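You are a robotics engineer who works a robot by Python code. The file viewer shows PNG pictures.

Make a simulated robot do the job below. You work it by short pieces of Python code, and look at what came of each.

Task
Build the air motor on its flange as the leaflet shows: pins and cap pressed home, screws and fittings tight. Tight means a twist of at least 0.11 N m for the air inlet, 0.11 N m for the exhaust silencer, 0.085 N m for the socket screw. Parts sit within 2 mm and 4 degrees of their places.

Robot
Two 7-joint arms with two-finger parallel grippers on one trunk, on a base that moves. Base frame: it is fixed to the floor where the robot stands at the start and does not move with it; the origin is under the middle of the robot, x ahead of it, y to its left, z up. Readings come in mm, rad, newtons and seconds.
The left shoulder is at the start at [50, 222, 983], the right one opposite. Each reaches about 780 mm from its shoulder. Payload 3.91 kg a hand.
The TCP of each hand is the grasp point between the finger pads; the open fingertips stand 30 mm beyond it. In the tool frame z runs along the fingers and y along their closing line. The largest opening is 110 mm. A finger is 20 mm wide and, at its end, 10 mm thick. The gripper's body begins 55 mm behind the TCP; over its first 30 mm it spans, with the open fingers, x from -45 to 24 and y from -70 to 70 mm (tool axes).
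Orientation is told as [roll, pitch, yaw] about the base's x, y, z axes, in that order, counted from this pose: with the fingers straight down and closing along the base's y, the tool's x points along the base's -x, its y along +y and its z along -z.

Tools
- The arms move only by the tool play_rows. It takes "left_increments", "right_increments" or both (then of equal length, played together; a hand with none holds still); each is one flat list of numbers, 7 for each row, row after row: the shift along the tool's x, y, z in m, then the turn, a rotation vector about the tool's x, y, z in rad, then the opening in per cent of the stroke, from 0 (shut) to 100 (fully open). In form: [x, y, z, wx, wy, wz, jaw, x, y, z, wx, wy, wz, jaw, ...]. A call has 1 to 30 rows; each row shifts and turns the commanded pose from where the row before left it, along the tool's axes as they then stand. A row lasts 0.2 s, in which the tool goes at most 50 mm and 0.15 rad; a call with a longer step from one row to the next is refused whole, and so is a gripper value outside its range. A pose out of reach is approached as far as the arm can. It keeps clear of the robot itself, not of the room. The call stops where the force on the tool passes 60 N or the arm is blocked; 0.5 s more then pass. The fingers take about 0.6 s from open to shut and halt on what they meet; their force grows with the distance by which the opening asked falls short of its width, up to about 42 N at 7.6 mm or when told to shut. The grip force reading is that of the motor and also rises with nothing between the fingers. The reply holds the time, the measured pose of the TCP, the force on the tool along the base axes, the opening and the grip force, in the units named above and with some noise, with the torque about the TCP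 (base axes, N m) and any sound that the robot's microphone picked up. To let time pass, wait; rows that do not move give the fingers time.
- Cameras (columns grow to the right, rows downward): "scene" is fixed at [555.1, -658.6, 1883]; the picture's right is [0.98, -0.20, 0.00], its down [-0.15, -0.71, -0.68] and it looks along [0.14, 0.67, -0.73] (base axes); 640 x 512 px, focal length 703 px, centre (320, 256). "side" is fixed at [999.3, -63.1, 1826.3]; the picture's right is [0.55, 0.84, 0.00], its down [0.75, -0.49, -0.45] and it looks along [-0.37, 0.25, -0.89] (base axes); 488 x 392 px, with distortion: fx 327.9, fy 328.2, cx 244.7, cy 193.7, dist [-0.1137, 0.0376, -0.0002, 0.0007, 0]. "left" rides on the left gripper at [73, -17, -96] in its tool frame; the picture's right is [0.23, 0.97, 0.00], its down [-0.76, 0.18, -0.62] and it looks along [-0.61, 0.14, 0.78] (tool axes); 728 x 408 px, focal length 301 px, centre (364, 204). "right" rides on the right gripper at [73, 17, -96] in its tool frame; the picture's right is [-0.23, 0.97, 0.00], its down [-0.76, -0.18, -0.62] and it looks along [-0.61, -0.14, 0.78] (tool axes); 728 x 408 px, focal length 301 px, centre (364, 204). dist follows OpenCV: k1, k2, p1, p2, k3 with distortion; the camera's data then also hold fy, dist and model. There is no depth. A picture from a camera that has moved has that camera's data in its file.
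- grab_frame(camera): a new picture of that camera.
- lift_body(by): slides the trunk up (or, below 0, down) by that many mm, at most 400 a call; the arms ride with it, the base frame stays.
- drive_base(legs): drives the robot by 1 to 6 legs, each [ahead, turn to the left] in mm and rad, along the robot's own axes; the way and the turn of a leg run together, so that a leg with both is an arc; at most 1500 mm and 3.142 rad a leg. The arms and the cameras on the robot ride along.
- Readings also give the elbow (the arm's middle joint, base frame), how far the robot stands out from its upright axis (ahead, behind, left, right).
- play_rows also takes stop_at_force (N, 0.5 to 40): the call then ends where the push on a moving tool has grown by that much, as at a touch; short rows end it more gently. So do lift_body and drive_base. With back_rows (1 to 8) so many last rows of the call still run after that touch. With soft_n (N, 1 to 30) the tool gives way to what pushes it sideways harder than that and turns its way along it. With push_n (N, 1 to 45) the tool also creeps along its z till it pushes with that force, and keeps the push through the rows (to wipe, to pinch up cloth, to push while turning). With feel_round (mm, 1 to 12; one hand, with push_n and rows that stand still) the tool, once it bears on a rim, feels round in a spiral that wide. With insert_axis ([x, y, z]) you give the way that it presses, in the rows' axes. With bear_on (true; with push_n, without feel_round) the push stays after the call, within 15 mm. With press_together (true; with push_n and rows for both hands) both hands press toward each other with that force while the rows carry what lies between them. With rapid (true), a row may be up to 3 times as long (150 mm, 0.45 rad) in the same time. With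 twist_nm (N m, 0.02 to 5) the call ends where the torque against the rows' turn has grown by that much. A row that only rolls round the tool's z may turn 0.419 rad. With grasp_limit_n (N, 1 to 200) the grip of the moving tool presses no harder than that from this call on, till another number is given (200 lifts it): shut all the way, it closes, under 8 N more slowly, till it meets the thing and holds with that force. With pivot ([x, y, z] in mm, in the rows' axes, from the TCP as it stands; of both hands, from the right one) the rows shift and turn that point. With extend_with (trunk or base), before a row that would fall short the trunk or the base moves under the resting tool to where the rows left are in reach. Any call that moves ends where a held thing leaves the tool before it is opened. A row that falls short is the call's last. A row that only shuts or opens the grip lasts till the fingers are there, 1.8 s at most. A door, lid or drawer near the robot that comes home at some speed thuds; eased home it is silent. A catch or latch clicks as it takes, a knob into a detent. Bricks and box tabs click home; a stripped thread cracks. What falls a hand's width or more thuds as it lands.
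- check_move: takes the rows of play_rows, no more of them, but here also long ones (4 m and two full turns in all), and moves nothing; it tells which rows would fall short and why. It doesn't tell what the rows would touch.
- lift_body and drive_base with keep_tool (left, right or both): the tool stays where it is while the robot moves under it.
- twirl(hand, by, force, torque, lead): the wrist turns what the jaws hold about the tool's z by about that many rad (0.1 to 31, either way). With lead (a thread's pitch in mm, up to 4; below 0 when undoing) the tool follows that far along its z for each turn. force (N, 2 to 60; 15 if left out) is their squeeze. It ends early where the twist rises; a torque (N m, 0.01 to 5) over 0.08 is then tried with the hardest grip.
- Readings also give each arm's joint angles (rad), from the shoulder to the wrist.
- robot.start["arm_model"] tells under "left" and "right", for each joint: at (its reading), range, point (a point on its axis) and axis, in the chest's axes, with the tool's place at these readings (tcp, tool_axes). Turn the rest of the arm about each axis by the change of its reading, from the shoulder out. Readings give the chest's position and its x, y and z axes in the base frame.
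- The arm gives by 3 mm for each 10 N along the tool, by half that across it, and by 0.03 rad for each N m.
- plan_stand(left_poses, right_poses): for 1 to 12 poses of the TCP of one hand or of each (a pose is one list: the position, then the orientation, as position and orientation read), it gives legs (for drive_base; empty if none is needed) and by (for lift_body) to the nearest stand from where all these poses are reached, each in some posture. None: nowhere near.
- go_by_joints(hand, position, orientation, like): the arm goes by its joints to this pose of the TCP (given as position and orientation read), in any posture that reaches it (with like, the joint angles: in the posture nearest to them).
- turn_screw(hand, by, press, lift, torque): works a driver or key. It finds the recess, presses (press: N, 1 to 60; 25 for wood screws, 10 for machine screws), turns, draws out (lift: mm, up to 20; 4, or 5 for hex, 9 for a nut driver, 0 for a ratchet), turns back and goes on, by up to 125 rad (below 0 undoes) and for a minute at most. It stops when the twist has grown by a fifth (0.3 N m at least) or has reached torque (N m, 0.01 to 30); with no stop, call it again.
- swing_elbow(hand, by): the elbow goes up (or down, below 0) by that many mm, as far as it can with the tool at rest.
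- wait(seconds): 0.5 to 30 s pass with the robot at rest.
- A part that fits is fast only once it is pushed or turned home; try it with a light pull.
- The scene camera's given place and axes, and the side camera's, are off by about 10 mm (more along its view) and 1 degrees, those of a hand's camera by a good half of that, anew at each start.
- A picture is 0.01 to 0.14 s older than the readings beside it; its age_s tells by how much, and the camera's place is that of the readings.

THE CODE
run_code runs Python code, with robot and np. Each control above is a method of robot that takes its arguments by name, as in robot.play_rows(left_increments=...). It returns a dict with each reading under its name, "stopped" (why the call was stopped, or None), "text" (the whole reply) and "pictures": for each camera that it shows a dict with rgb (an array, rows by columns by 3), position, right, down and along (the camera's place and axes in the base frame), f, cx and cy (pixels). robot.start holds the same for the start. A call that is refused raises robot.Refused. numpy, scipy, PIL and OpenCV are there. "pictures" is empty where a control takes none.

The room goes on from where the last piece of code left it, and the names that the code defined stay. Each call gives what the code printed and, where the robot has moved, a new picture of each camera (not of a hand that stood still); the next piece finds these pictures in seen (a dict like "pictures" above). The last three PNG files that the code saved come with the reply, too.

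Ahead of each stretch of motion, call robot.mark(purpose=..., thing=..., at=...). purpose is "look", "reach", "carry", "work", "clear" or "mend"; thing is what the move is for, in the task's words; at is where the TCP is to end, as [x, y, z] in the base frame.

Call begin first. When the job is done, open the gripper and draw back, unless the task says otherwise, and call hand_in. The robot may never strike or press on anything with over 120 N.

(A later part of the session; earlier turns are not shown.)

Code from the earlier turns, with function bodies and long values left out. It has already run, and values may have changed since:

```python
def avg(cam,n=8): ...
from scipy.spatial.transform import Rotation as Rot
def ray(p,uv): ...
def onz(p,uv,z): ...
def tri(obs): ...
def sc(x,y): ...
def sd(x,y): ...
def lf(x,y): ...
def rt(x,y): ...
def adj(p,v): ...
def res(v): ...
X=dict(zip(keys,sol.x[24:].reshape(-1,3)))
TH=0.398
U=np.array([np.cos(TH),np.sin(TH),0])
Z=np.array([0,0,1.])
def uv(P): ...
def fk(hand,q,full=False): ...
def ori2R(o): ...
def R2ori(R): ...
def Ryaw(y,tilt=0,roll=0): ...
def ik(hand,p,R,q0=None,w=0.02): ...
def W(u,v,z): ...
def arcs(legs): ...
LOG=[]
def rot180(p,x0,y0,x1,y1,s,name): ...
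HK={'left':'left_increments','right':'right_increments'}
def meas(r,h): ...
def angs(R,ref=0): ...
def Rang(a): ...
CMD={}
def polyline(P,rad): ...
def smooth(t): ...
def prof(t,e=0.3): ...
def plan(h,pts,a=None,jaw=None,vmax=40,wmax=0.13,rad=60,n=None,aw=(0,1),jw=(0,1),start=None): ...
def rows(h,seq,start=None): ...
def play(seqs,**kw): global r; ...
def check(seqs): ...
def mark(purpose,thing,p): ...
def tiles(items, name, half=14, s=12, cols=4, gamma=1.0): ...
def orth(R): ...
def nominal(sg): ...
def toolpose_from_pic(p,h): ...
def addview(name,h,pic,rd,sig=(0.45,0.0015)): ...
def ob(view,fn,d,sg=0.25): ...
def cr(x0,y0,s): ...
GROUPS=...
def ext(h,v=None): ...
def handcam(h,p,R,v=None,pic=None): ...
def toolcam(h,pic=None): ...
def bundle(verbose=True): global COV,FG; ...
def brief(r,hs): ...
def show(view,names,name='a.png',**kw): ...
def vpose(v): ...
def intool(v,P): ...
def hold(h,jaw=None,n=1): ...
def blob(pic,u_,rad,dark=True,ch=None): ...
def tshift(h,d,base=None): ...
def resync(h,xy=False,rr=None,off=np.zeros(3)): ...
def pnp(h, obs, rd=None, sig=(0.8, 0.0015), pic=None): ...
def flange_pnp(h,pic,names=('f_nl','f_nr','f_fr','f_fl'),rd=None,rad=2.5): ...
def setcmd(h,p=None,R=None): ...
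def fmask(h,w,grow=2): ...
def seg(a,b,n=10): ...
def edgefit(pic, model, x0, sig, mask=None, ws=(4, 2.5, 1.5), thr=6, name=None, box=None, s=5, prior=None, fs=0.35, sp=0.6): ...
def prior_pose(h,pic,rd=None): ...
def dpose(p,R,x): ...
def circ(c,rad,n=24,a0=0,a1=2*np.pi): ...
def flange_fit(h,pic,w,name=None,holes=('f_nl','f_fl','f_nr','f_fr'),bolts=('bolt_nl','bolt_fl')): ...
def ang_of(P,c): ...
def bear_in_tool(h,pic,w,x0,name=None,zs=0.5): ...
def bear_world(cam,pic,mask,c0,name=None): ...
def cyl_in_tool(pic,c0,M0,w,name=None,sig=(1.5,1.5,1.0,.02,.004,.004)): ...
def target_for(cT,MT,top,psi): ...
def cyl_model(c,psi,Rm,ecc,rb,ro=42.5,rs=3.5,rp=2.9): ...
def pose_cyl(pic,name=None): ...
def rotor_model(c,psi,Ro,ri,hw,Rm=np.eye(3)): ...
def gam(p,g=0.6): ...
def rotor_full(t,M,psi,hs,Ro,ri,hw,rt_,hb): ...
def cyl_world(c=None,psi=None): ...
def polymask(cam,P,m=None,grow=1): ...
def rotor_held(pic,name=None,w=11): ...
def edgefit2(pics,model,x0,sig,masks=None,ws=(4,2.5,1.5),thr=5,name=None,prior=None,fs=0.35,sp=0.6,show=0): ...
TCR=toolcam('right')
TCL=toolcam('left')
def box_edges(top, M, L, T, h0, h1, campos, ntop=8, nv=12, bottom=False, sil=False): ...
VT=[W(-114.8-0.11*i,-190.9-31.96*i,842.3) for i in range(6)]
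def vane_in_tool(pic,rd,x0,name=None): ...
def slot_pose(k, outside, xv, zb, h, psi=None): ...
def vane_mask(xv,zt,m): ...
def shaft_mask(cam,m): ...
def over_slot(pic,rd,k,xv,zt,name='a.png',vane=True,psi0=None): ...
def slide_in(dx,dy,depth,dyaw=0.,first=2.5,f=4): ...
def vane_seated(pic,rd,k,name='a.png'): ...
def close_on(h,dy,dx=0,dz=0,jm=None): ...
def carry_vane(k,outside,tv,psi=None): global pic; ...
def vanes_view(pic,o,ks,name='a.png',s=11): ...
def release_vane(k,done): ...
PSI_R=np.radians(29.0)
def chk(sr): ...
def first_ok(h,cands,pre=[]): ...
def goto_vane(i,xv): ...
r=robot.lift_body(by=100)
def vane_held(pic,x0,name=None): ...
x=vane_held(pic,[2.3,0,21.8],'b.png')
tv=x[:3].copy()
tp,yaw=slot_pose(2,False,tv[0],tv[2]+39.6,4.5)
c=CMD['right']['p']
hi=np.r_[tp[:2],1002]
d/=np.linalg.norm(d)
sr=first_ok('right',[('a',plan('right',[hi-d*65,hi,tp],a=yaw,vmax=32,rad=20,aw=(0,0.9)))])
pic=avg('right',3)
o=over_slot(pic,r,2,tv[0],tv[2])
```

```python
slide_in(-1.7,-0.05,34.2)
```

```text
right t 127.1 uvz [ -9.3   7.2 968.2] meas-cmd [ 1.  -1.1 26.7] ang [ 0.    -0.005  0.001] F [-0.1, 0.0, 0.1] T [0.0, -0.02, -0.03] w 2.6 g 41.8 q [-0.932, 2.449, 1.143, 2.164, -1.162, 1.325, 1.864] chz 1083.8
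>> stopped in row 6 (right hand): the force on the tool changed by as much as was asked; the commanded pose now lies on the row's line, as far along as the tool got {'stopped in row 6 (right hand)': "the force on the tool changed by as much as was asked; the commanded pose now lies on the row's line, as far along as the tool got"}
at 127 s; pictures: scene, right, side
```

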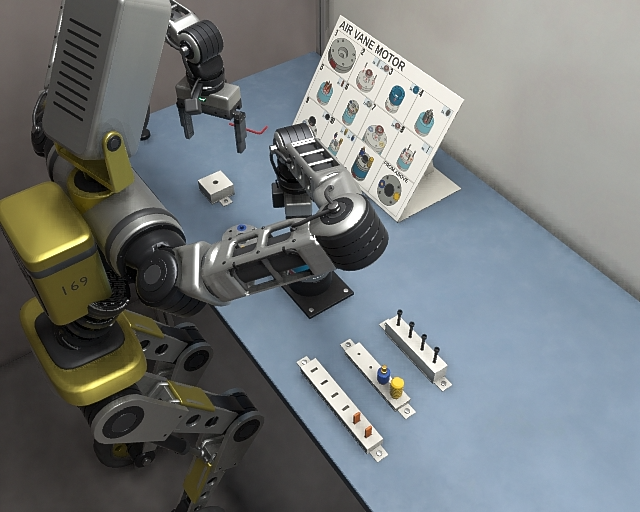

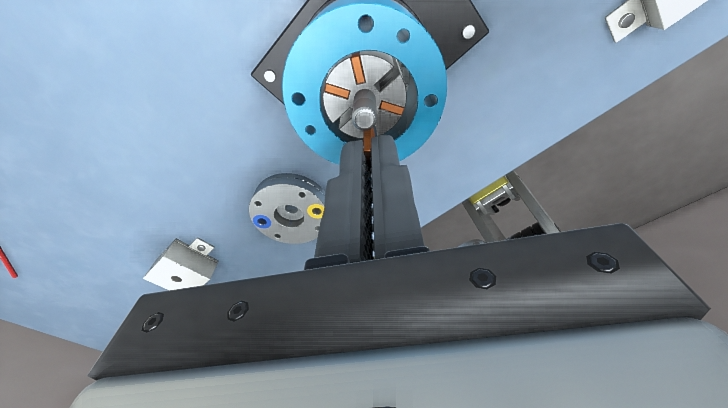

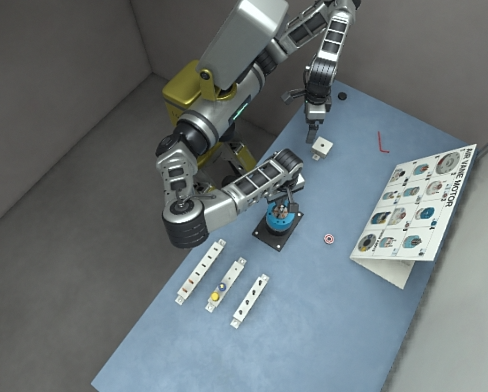

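```python
pic=avg('right',3); o=over_slot(pic,r,2,tv[0],tv[2],psi0=PSI_R); print(uv(o['p']))
def top_edge(pic,x0):
    def m(x):
        C=lambda i,j,d:np.array([x[0]+i*6.03,x[1]+j*1.9,x0[2]+d]); return [(TCR,[seg(C(1,-1,0),C(1,.6,0),6),seg(C(1,-1,0),C(1,-1,15),8)])]
    return edgefit2([pic],m,x0[:2],[1.5,.3],None,ws=(2,1.3))
print(top_edge(pic,tv))
```

```text
pose [ 0.166  0.155  0.06  -0.001 -0.001 -0.     0.12  -0.178  0.004] [(280, 0.21), (48, 0.15)]
rotor [ 0.01  -0.345 -0.153  0.507] 29.03 [0.08  0.064 0.183 0.003] [(143, 0.34)]
slot in tool [ 2.189  1.164 58.395] slot dir -0.0001 pose-cmd [ 1.024  0.741 26.701]
vane bottom [ 1.848 -0.007] 61.37829765082487 [0.202 0.154] [(12, 0.35)]
[ -9.026   8.629 968.243]
(array([ 1.718, -0.234]), array([0.164, 0.129]), [(14, 0.21)])
at 127 s; pictures: a.png
```

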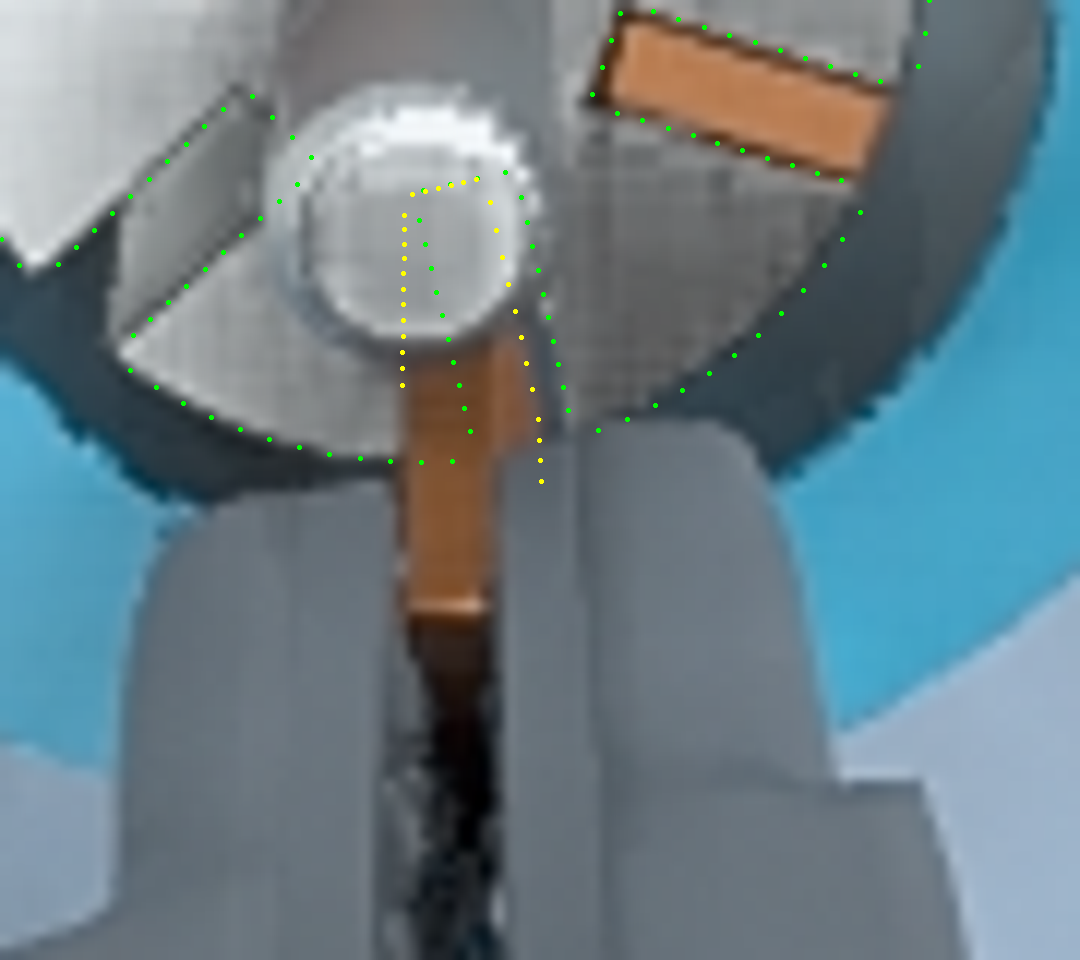

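```python
CMD['right']['p']=CMD['right']['p']+Z*26.9
slide_in(0.2,0.7,27.0,first=2)
```

```text
right t 129.4 uvz [ -9.    6.6 941.2] meas-cmd [ 1.4 -1.1 -0.2] ang [ 0.    -0.005  0.001] F [-0.5, -0.8, -0.4] T [-0.01, 0.03, 0.01] w 2.6 g 41.9 q [-0.97, 2.459, 1.091, 2.185, -1.23, 1.264, 1.888] chz 1083.8
at 129 s; pictures: scene, right, side
```

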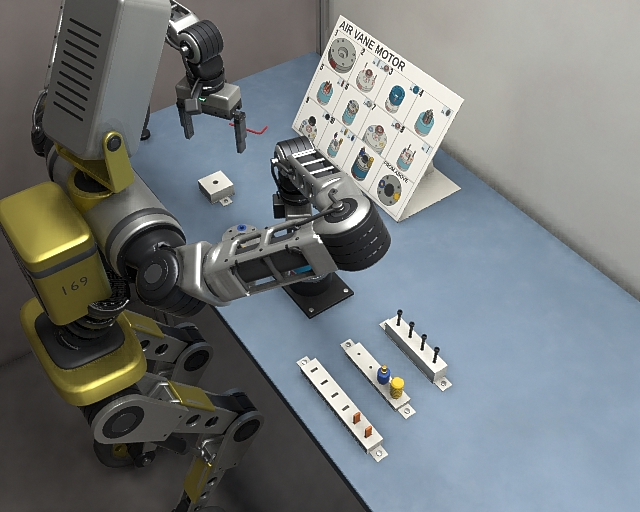

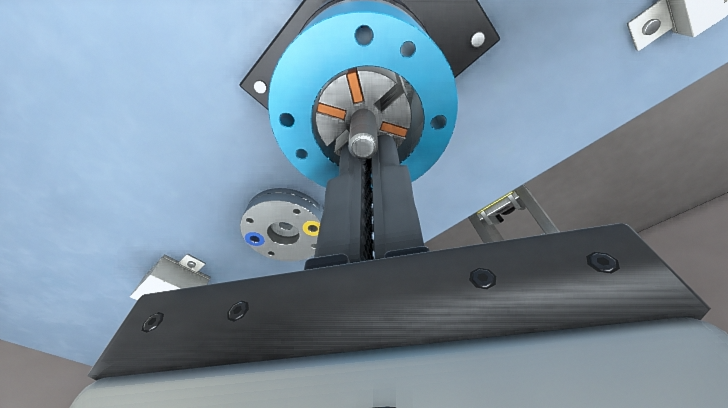

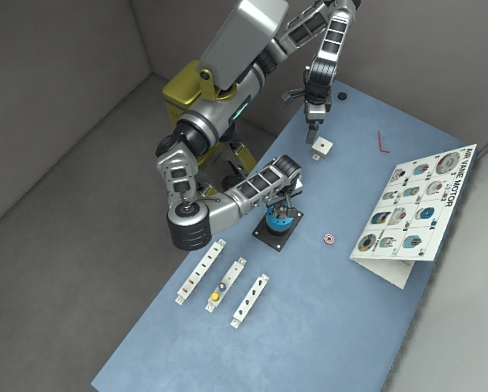

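```python
o=release_vane(2,[0,3,5,2])
def goto_vane(i,xv):
    c=CMD['right']['p']; g=VT[i]-U*xv+Z*22.6
    P=lambda pts: plan('right',pts,a=[-np.pi,0,0],jaw=13,vmax=36,wmax=0.145,rad=24,aw=(0.15,0.88))
    d=(g-c)*[1,1,0]; d/=np.linalg.norm(d)
    sr=first_ok('right',[('straight',P([c+Z*42,c+Z*40+d*60,g+Z*40,g])),('low',P([c+Z*40,W(-10,-75,975),W(-65,-200,908),g+Z*30,g])),('near',P([c+Z*40,W(-40,-50,978),W(-100,-170,905),g+Z*28,g]))])
    mark('reach','vane',g)
    play({'right':sr})
    pic=avg('right',3); p0,R0_=prior_pose('right',pic)
    tv,Mv=vane_in_tool(pic,r,(VT[i]-p0)@R0_,'b.png'); return tv
tv=goto_vane(4,-3.5)
print(uv(np.array(r['right_elbow'])))
```

```text
right t 129.9 uvz [ -7.9   5.8 941.3] meas-cmd [ 2.5 -1.8 -0.1] ang [ 0.    -0.003  0.001] F [-0.6, -0.4, 1.1] T [-0.04, -0.02, 0.0] w 14.7 g 0.0 q [-0.97, 2.459, 1.091, 2.182, -1.23, 1.264, 1.883] chz 1083.8
>> None {'left_mean force': [0.19, -0.05, 0.1], 'right_mean force': [-0.05, -0.16, -0.19]}
pose [ 0.058  0.394  0.84  -0.001 -0.001  0.     0.194 -0.204  0.004] [(288, 0.28), (44, 0.2)]
rotor [ 0.162 -0.226 -0.189  0.507] 29.03 [0.087 0.076 0.181 0.004] [(117, 0.44)]
slot in tool [ 1.108  0.283 32.008] slot dir -0.0005 pose-cmd [2.21  0.502 0.424]
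path straight 17
right t 133.6 uvz [-112.  -320.1  865.2] meas-cmd [-0.2 -1.3  0.3] ang [ 0.002 -0.001  0.005] F [0.0, 0.2, 0.8] T [-0.01, 0.01, -0.01] w 14.7 g 0.1 q [-0.85, 1.033, 1.0, 2.21, -1.815, 1.833, 0.176] chz 1083.0
[-3.768 -0.626 22.225  0.003] [0.28  0.077 0.382 0.008] [(46, 0.19)]
[-392.582 -352.533  983.4  ]
at 134 s; pictures: scene, right, side, a.png, b.png
```

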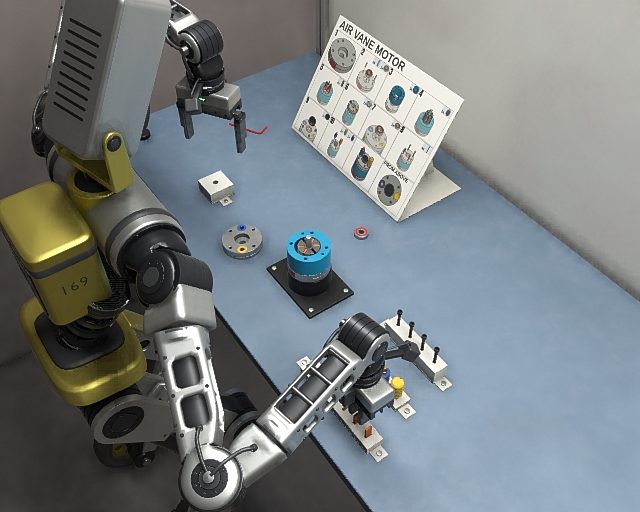

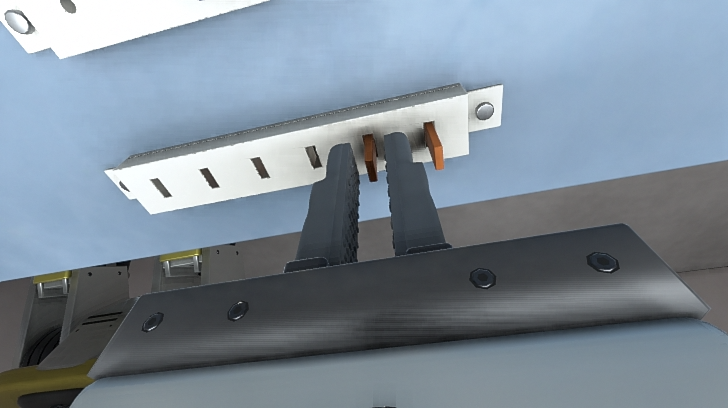

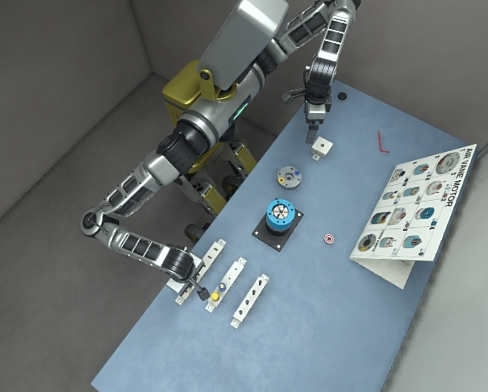

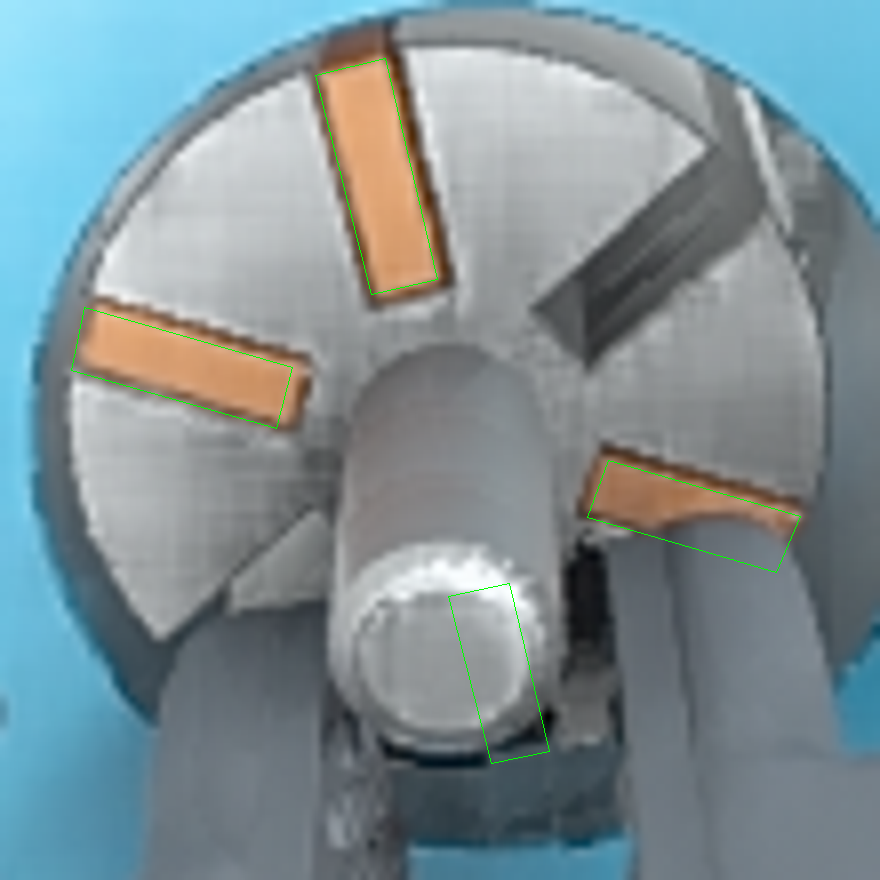

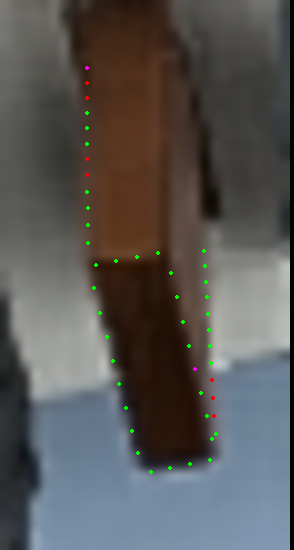

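```python
o=carry_vane(1,True,tv); vanes_view(pic,o,[0,3,5,2],'c.png',8)
```

```text
right t 134.4 uvz [-112.1 -319.3  864.6] meas-cmd [-0.4 -1.2 -0.3] ang [ 0.002 -0.001  0.005] F [-0.7, 0.4, -0.6] T [0.03, 0.0, 0.0] w 2.7 g 42.7 q [-0.85, 1.037, 0.997, 2.211, -1.815, 1.831, 0.182] chz 1083.0
right t 139.1 uvz [  6.4  18.2 977.1] meas-cmd [0.2 0.4 0.9] ang [-0.001  0.002 -0.002] F [0.3, -0.2, 0.3] T [0.03, -0.01, 0.01] w 2.7 g 42.1 q [-0.974, 2.485, 1.194, 2.086, -1.154, 1.365, -0.251] chz 1084.2
pose [-0.225  0.61   0.666 -0.    -0.     0.     0.022 -0.059  0.   ] [(227, 0.22), (24, 0.1)]
rotor [-0.089 -0.508  0.17   0.509] 29.14 [0.121 0.125 0.187 0.011] [(48, 0.31)]
slot in tool [-4.548 -0.059 66.602] slot dir -0.0021 pose-cmd [-0.306  0.398  0.267]
vane bottom [-4.297 -0.076] 61.82515637148696 [0.169 0.098] [(20, 0.01)]
at 139 s; pictures: scene, right, side, a.png, c.png
```

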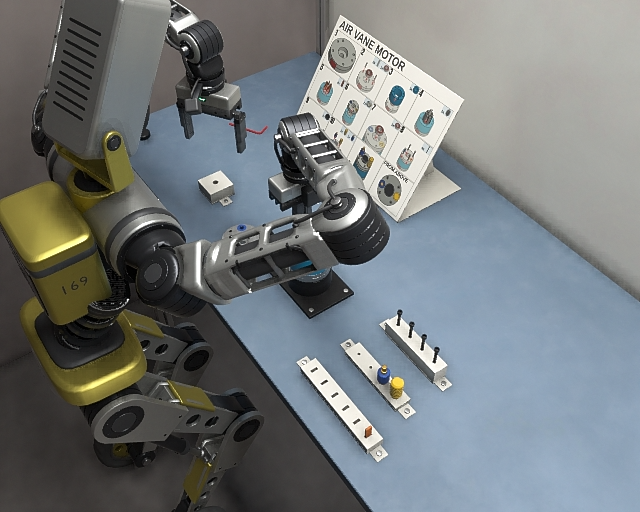

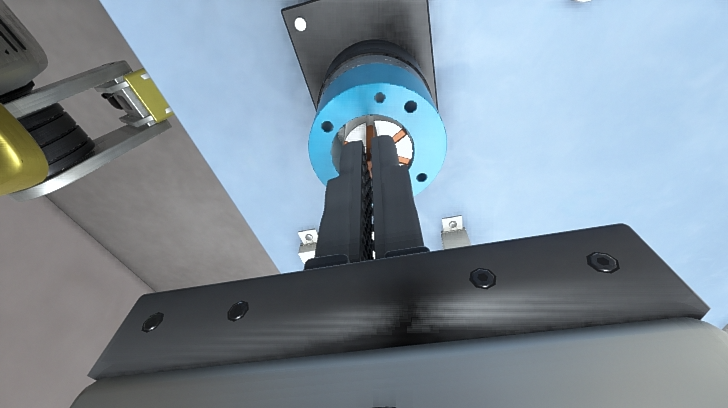

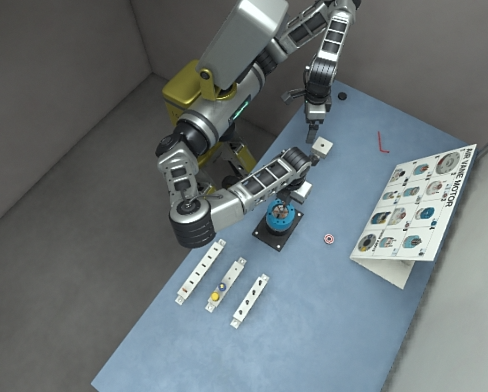

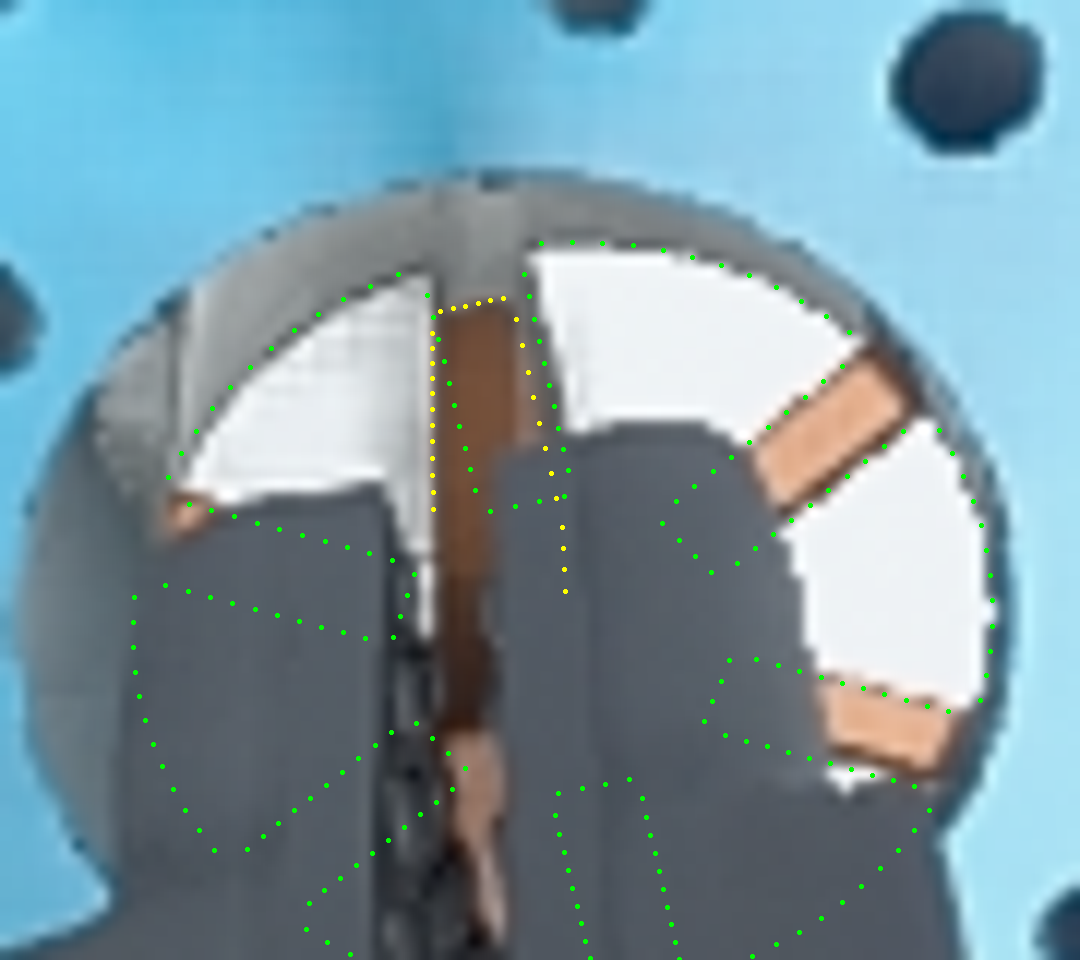

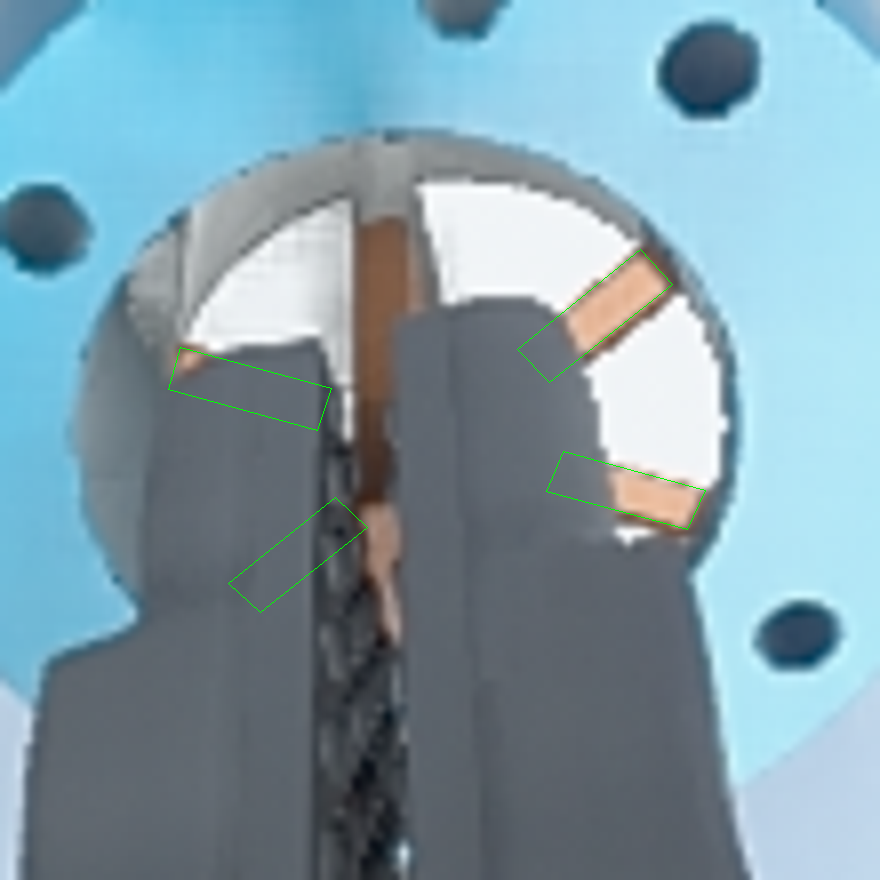

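```python
slide_in(0.05,0.1,35.2)
assert not r['stopped']
o=release_vane(1,[0,1,2,3,5])
tv=goto_vane(5,3.5)
```

```text
right t 141.5 uvz [  6.4  18.7 939.8] meas-cmd [ 0.1  0.9 -1.2] ang [-0.003  0.002 -0.004] F [-0.8, -0.4, 0.0] T [-0.03, 0.0, 0.0] w 2.7 g 41.8 q [-1.038, 2.496, 1.148, 2.107, -1.239, 1.299, -0.222] chz 1083.9
right t 142.1 uvz [  6.4  18.7 939.8] meas-cmd [ 0.1  0.9 -1.2] ang [-0.001  0.002 -0.004] F [0.5, -0.8, 0.2] T [-0.03, 0.01, 0.0] w 15.0 g 0.0 q [-1.038, 2.496, 1.148, 2.107, -1.239, 1.299, -0.222] chz 1083.9
>> None {'left_mean force': [0.25, -0.16, -0.32], 'right_mean force': [-0.63, -0.06, 0.19]}
pose [-0.126  0.056  0.908 -0.     0.     0.     0.011  0.034  0.002] [(155, 0.33), (31, 0.09)]
rotor [ 0.291 -0.024  0.025  0.489] 28.04 [0.106 0.167 0.182 0.009] [(37, 0.26)]
slot in tool [-4.54  -0.081 30.303] slot dir 0.0164 pose-cmd [ 0.334  0.834 -0.832]
path straight 19
right t 146.4 uvz [-118.1 -352.3  867. ] meas-cmd [ 0.7 -1.6  2.1] ang [-0.001 -0.004  0.001] F [0.6, -0.4, 0.2] T [-0.03, -0.03, -0.03] w 15.0 g 0.0 q [-0.88, 1.009, 1.07, 2.121, -1.82, 1.836, 0.054] chz 1084.1
[ 3.133 -0.406 23.588  0.005] [0.248 0.08  0.383 0.008] [(45, 0.16)]
at 146 s; pictures: scene, right, side, a.png, b.png
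```

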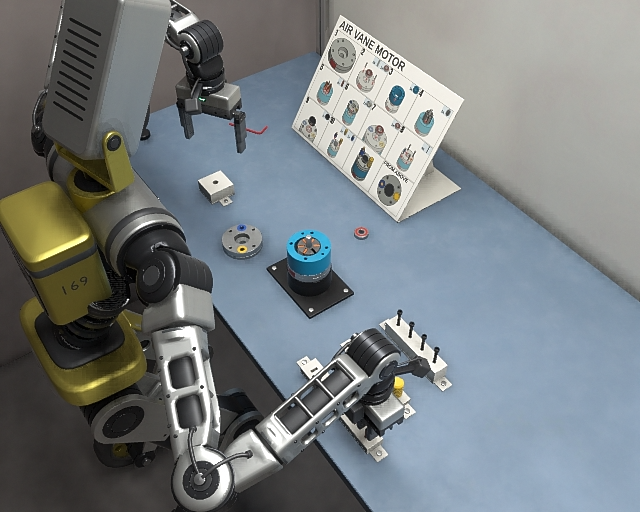

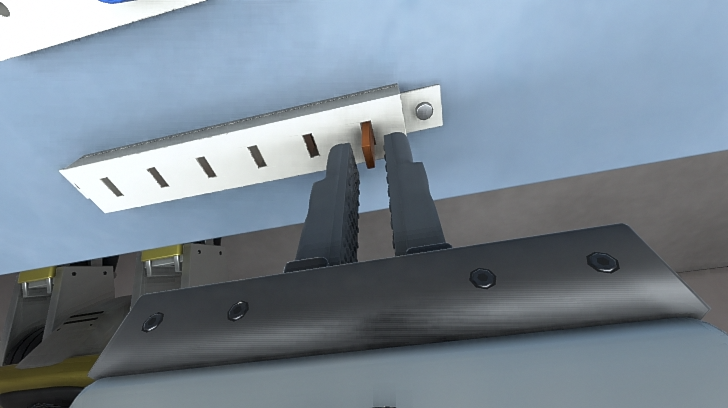

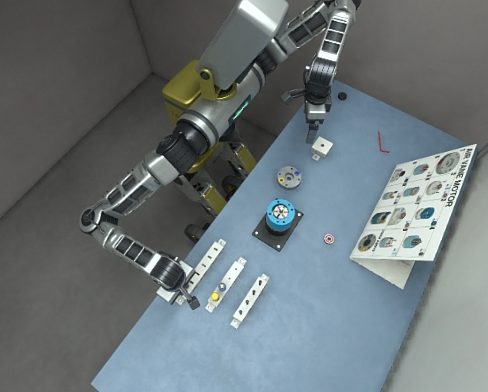

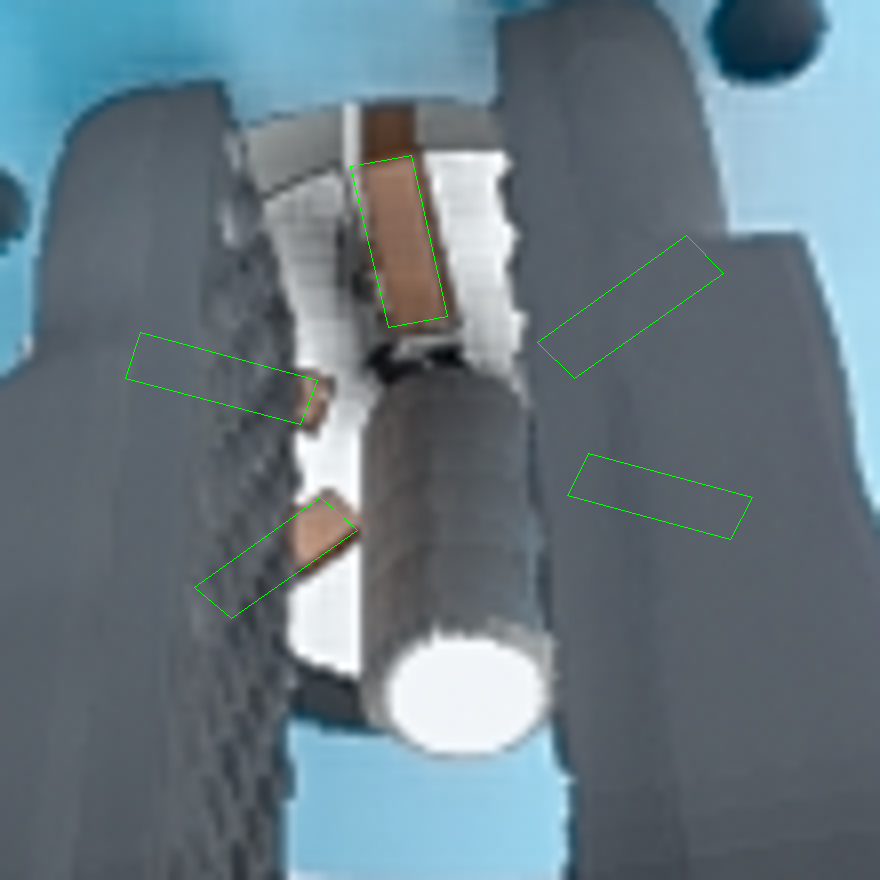

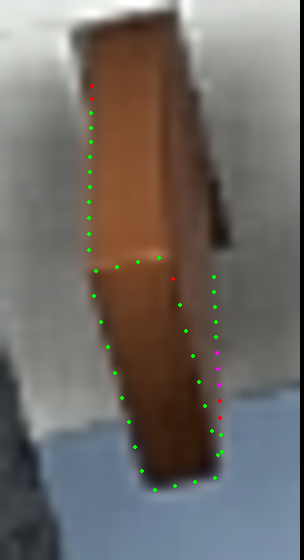

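```python
o=carry_vane(4,False,tv); vanes_view(pic,o,[0,1,3,5,2],'c.png',9); print(top_edge(pic,tv))
```

```text
right t 146.9 uvz [-118.3 -352.3  866.9] meas-cmd [ 0.6 -1.6  2. ] ang [-0.001 -0.004  0.001] F [-0.7, -0.4, -0.3] T [-0.01, -0.01, 0.03] w 3.0 g 41.9 q [-0.88, 1.009, 1.07, 2.121, -1.82, 1.836, 0.052] chz 1084.1
>> None {'left_mean force': [0.11, -0.2, 0.21], 'right_mean force': [0.35, -0.02, -0.15]}
right t 151.4 uvz [  5.  -22.5 977.8] meas-cmd [-0.6 -2.5  0.2] ang [-0.001  0.002  0.   ] F [-0.1, 0.1, -0.5] T [-0.01, 0.02, -0.01] w 3.0 g 41.4 q [-0.923, 2.356, 1.136, 2.128, -1.164, 1.389, -0.344] chz 1084.2
pose [-0.857  1.406  0.746  0.     0.    -0.     0.054 -0.088  0.001] [(283, 0.25), (0, None)]
rotor [ 0.089 -0.085 -0.108  0.497] 28.49 [0.059 0.08  0.181 0.003] [(162, 0.38)]
slot in tool [ 4.214  0.077 68.525] slot dir 0.0103 pose-cmd [ 0.216 -1.047  0.846]
vane bottom [ 3.075 -0.051] 63.18774117627452 [0.216 0.102] [(20, 0.14)]
(array([ 2.797, -0.048]), array([0.17 , 0.148]), [(12, 0.24)])
at 151 s; pictures: scene, right, side, a.png, c.png
```

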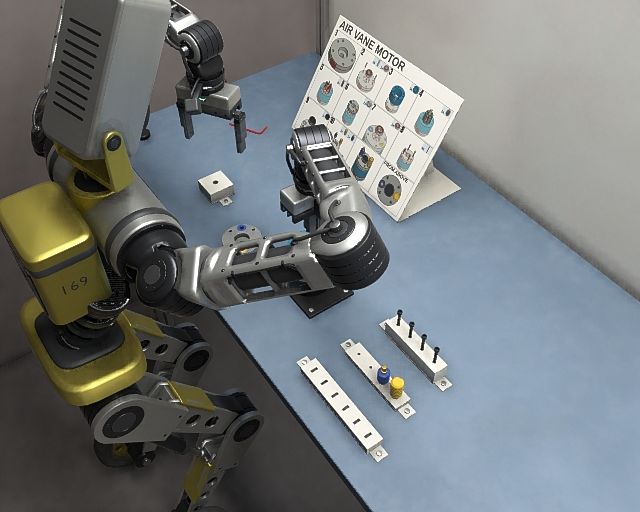

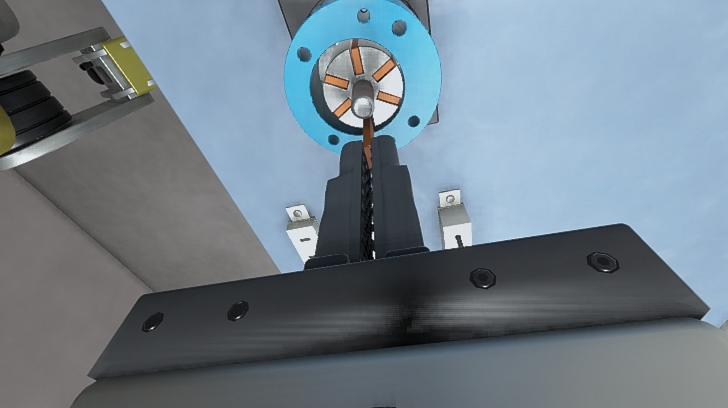

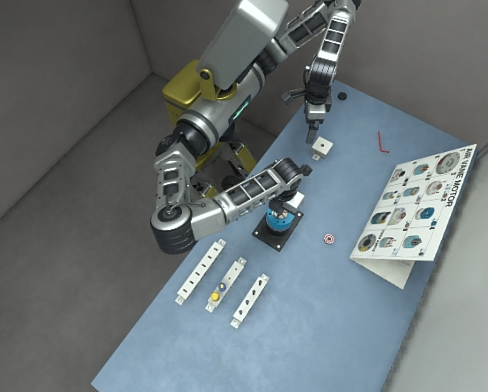

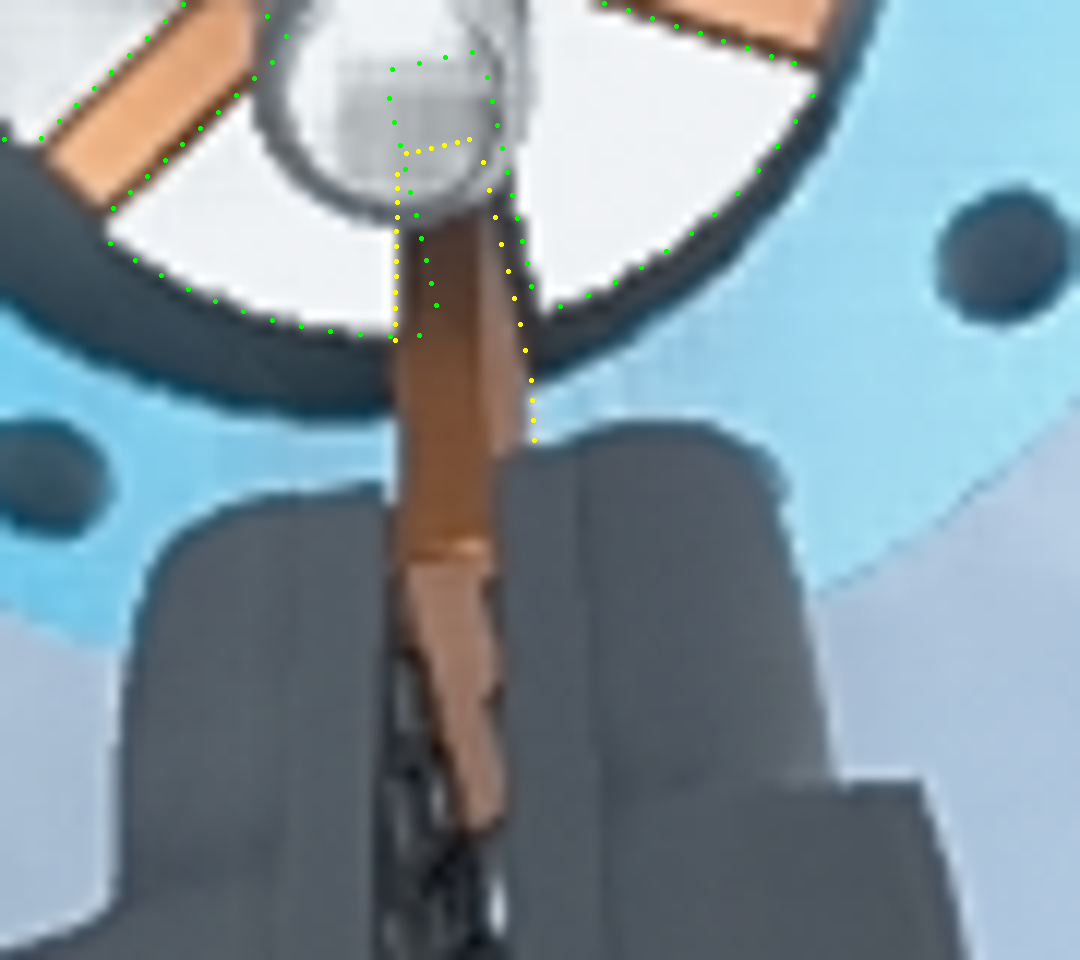

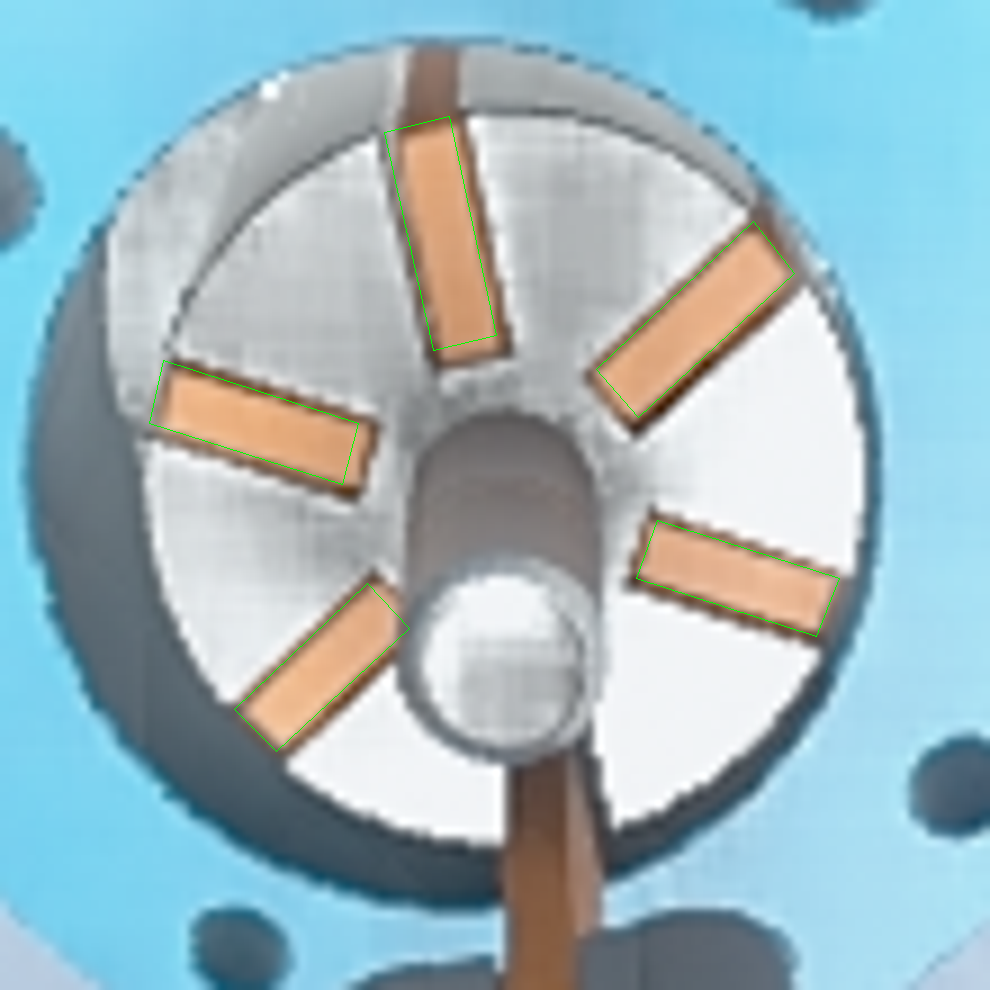

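```python
slide_in(0.8,0.15,36.7,dyaw=-0.007)
assert not r['stopped']
o=release_vane(4,[0,1,2,3,4,5])
c=CMD['right']['p']; tp=W(120,-150,975)
sr=first_ok('right',[('a',plan('right',[c+Z*42,tp],a=[-1.3,0,0],jaw=40,vmax=36,rad=24,aw=(0.2,1),jw=(0.35,1)))])
mark('clear','vane',tp)
play({'right':sr})
R18=avg('right',3); addview('R18','right',R18,r,(0.6,0.0012))
SC=avg('scene',3); SD=avg('side',3)
tiles([(SC,(309,245),'scene'),(SD,(281,212),'side')],'b.png',half=24,s=14,cols=2)
```

```text
right t 153.9 uvz [  5.9 -20.3 940.7] meas-cmd [ 0.2 -1.1 -0.2] ang [0.    0.001 0.   ] F [0.2, 0.2, -0.2] T [0.0, 0.0, -0.01] w 3.0 g 42.0 q [-0.956, 2.381, 1.049, 2.154, -1.239, 1.286, -0.309] chz 1084.6
right t 154.4 uvz [  5.8 -20.3 940.6] meas-cmd [ 0.1 -1.  -0.3] ang [0.    0.001 0.   ] F [0.6, 0.3, 0.5] T [0.01, 0.01, 0.01] w 14.9 g 0.0 q [-0.956, 2.381, 1.049, 2.155, -1.239, 1.286, -0.309] chz 1084.6
>> None {'left_mean force': [-0.41, 0.07, 0.04], 'right_mean force': [-0.01, -0.29, -0.03]}
pose [ 0.183  0.494  0.708 -0.    -0.    -0.    -0.011 -0.031  0.002] [(238, 0.32), (0, None)]
rotor [ 0.02  -0.061 -0.177  0.494] 28.29 [0.061 0.078 0.177 0.004] [(133, 0.48)]
slot in tool [ 2.698 -0.256 31.241] slot dir 0.0051 pose-cmd [ 0.045 -0.379  0.258]
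path a 9
right t 156.6 uvz [ 119.5 -151.4  975.5] meas-cmd [-0.5 -1.4  0.5] ang [-0.005 -0.001  0.   ] F [-0.5, -0.8, -0.3] T [-0.04, -0.01, 0.05] w 43.9 g 0.1 q [-0.932, 2.267, 0.939, 1.639, -1.182, 1.44, -1.218] chz 1084.9
at 157 s; pictures: scene, right, side, a.png, b.png
```

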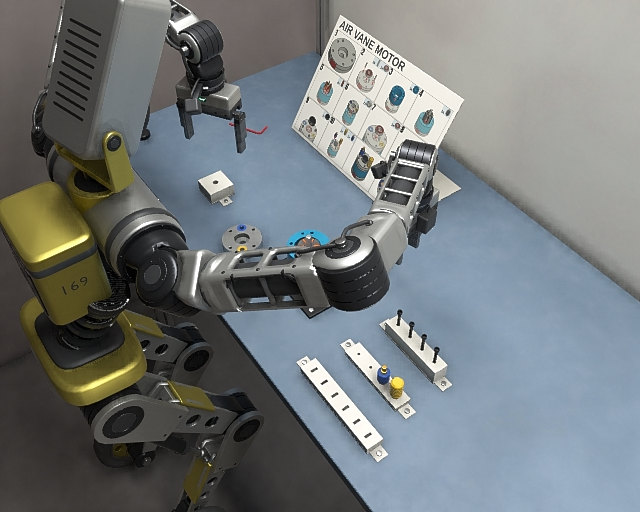

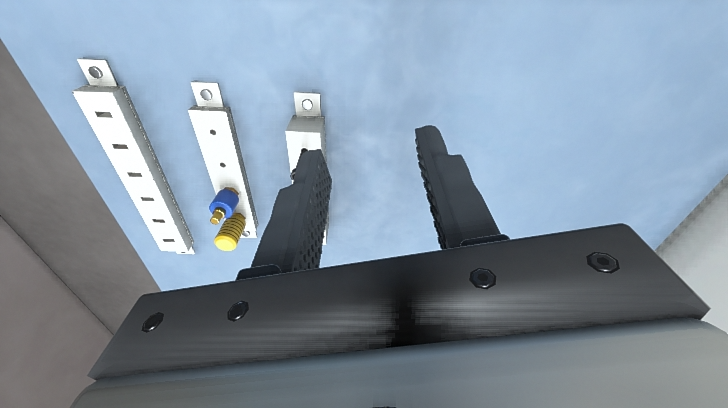

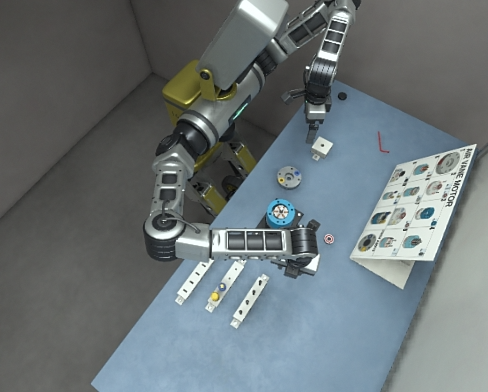

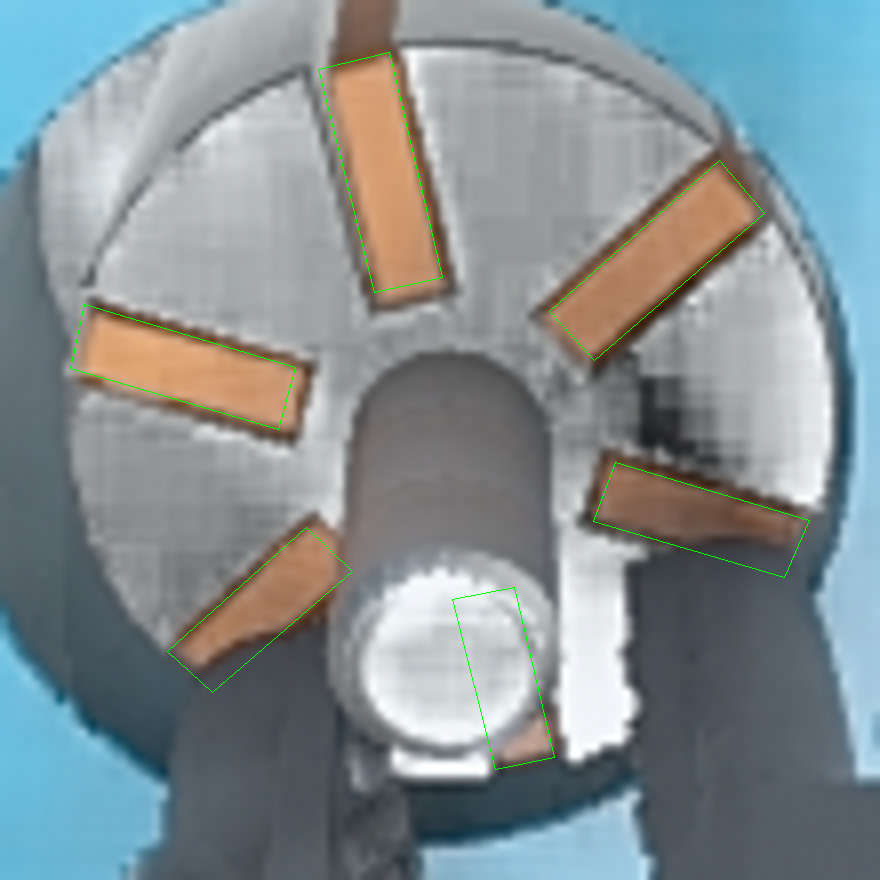

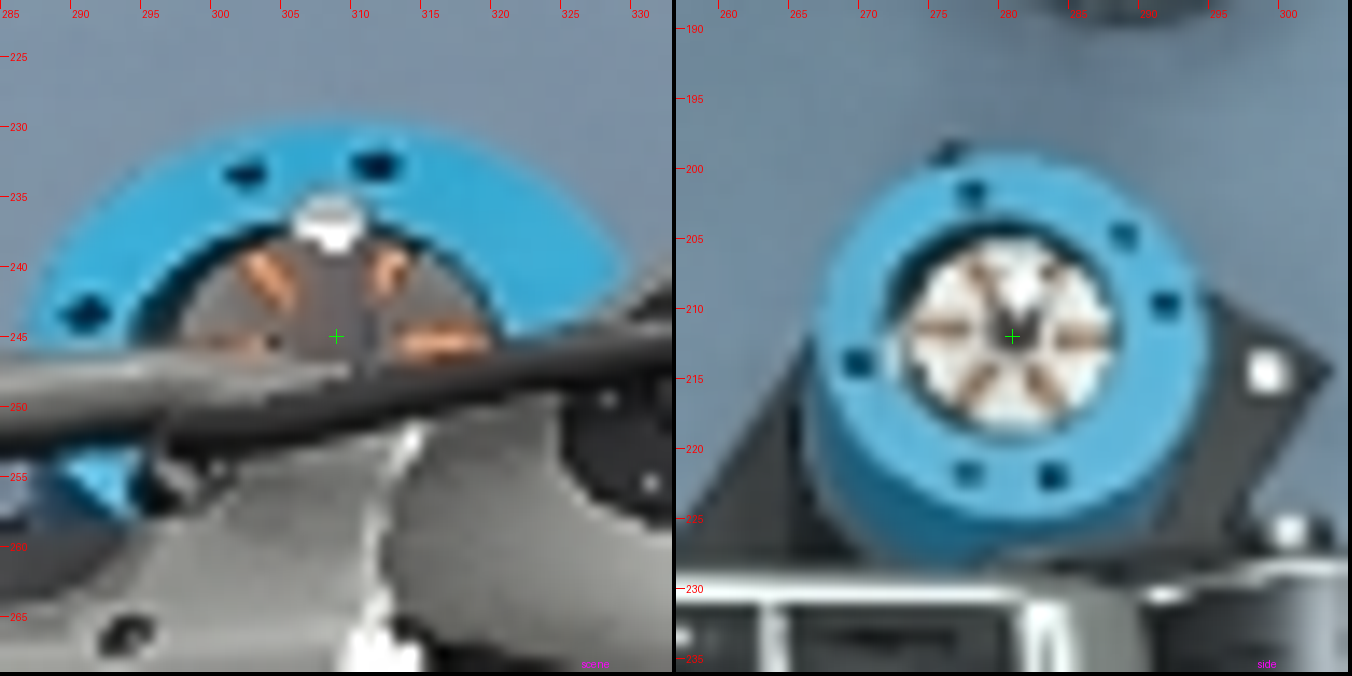

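```python
EC=np.mean([X[k] for k in ['e_1','e_2','e_3','e_4']],0); print(uv(EC))
for k in GROUPS[2]: print(k,np.degrees(ang_of(X[k],EC)).round(2),np.linalg.norm(X[k]-EC).round(2))
g=np.r_[EC[:2],836.5]
sl=first_ok('left',[('a',plan('left',[g+Z*70,g],a=-0.4,jaw=92,vmax=36,rad=60,aw=(0,0.8)))])
mark('reach','end plate',g)
play({'left':sl})
L14=avg('left',3)
def plate_model(c,M,ro=42.6,rs=3.45,rpk=16.4,rport=4.3,rring=8.2,Rp=32):
    def cc(q,rad,n=24,z=0):
        t=np.linspace(0,2*np.pi,n,endpoint=False); P=np.r_[q,z]+rad*np.c_[np.cos(t),np.sin(t),0*t]; T=np.c_[-np.sin(t),np.cos(t),0*t]
        return c+P@M.T,T@M.T
    o=[cc([0,0],ro,120),cc([0,0],rpk,50)]
    for a in (45,135,225,315): o.append(cc(35*np.array([np.cos(np.radians(a)),np.sin(np.radians(a))]),rs))
    for s_ in(1,-1): o+=[cc([0,s_*Rp],rport),cc([0,s_*Rp],rring,36)]
    return o
p14,R14_=prior_pose('left',L14); ME0=R14_.T@Rot.from_euler('z',TH+np.radians(-30.3)).as_matrix(); ce0=(EC-p14)@R14_
def m(x): return [(TCL,plate_model(ce0+x[:3],ME0@Rot.from_euler('z',x[3]).as_matrix(),*x[4:]))]
x,sdv,info=edgefit2([L14],m,[0,0,0,0,42.6,3.45,16.4,4.3,8.2,32],[1.5,1.5,1,.02,.4,.3,.4,.5,.5,.5],[fmask('left',r['left_width'],0)],name='a.png',ws=(4,2.5,1.5)); print(x,sdv,info,ce0+x[:3]); PLP=x[4:]; xe=x
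```

```text
[-51.157 168.72  820.879]
e_y -120.7 32.01
e_b 60.21 31.75
e_1 -165.3 35.18
e_2 104.53 34.91
e_3 14.65 35.05
e_4 -75.25 34.88
path a 11
left t 159.1 uvz [-52.3 167.8 836.7] meas-cmd [-1.2 -1.   0.2] ang [ 0.001 -0.002  0.   ] F [-0.1, -0.6, 0.4] T [-0.01, 0.01, -0.01] w 102.0 g 0.0 q [1.894, 0.246, -2.077, 2.131, -1.508, 1.052, -1.761] chz 1084.4
[ 0.249 -0.118 -0.218  0.002 42.657  3.71  16.501  5.145 10.15  32.04 ] [0.085 0.031 0.136 0.001 0.06  0.033 0.055 0.052 0.04  0.058] [(379, 0.17)] [-0.256  0.537 14.706]
at 159 s; pictures: scene, left, side, a.png
```

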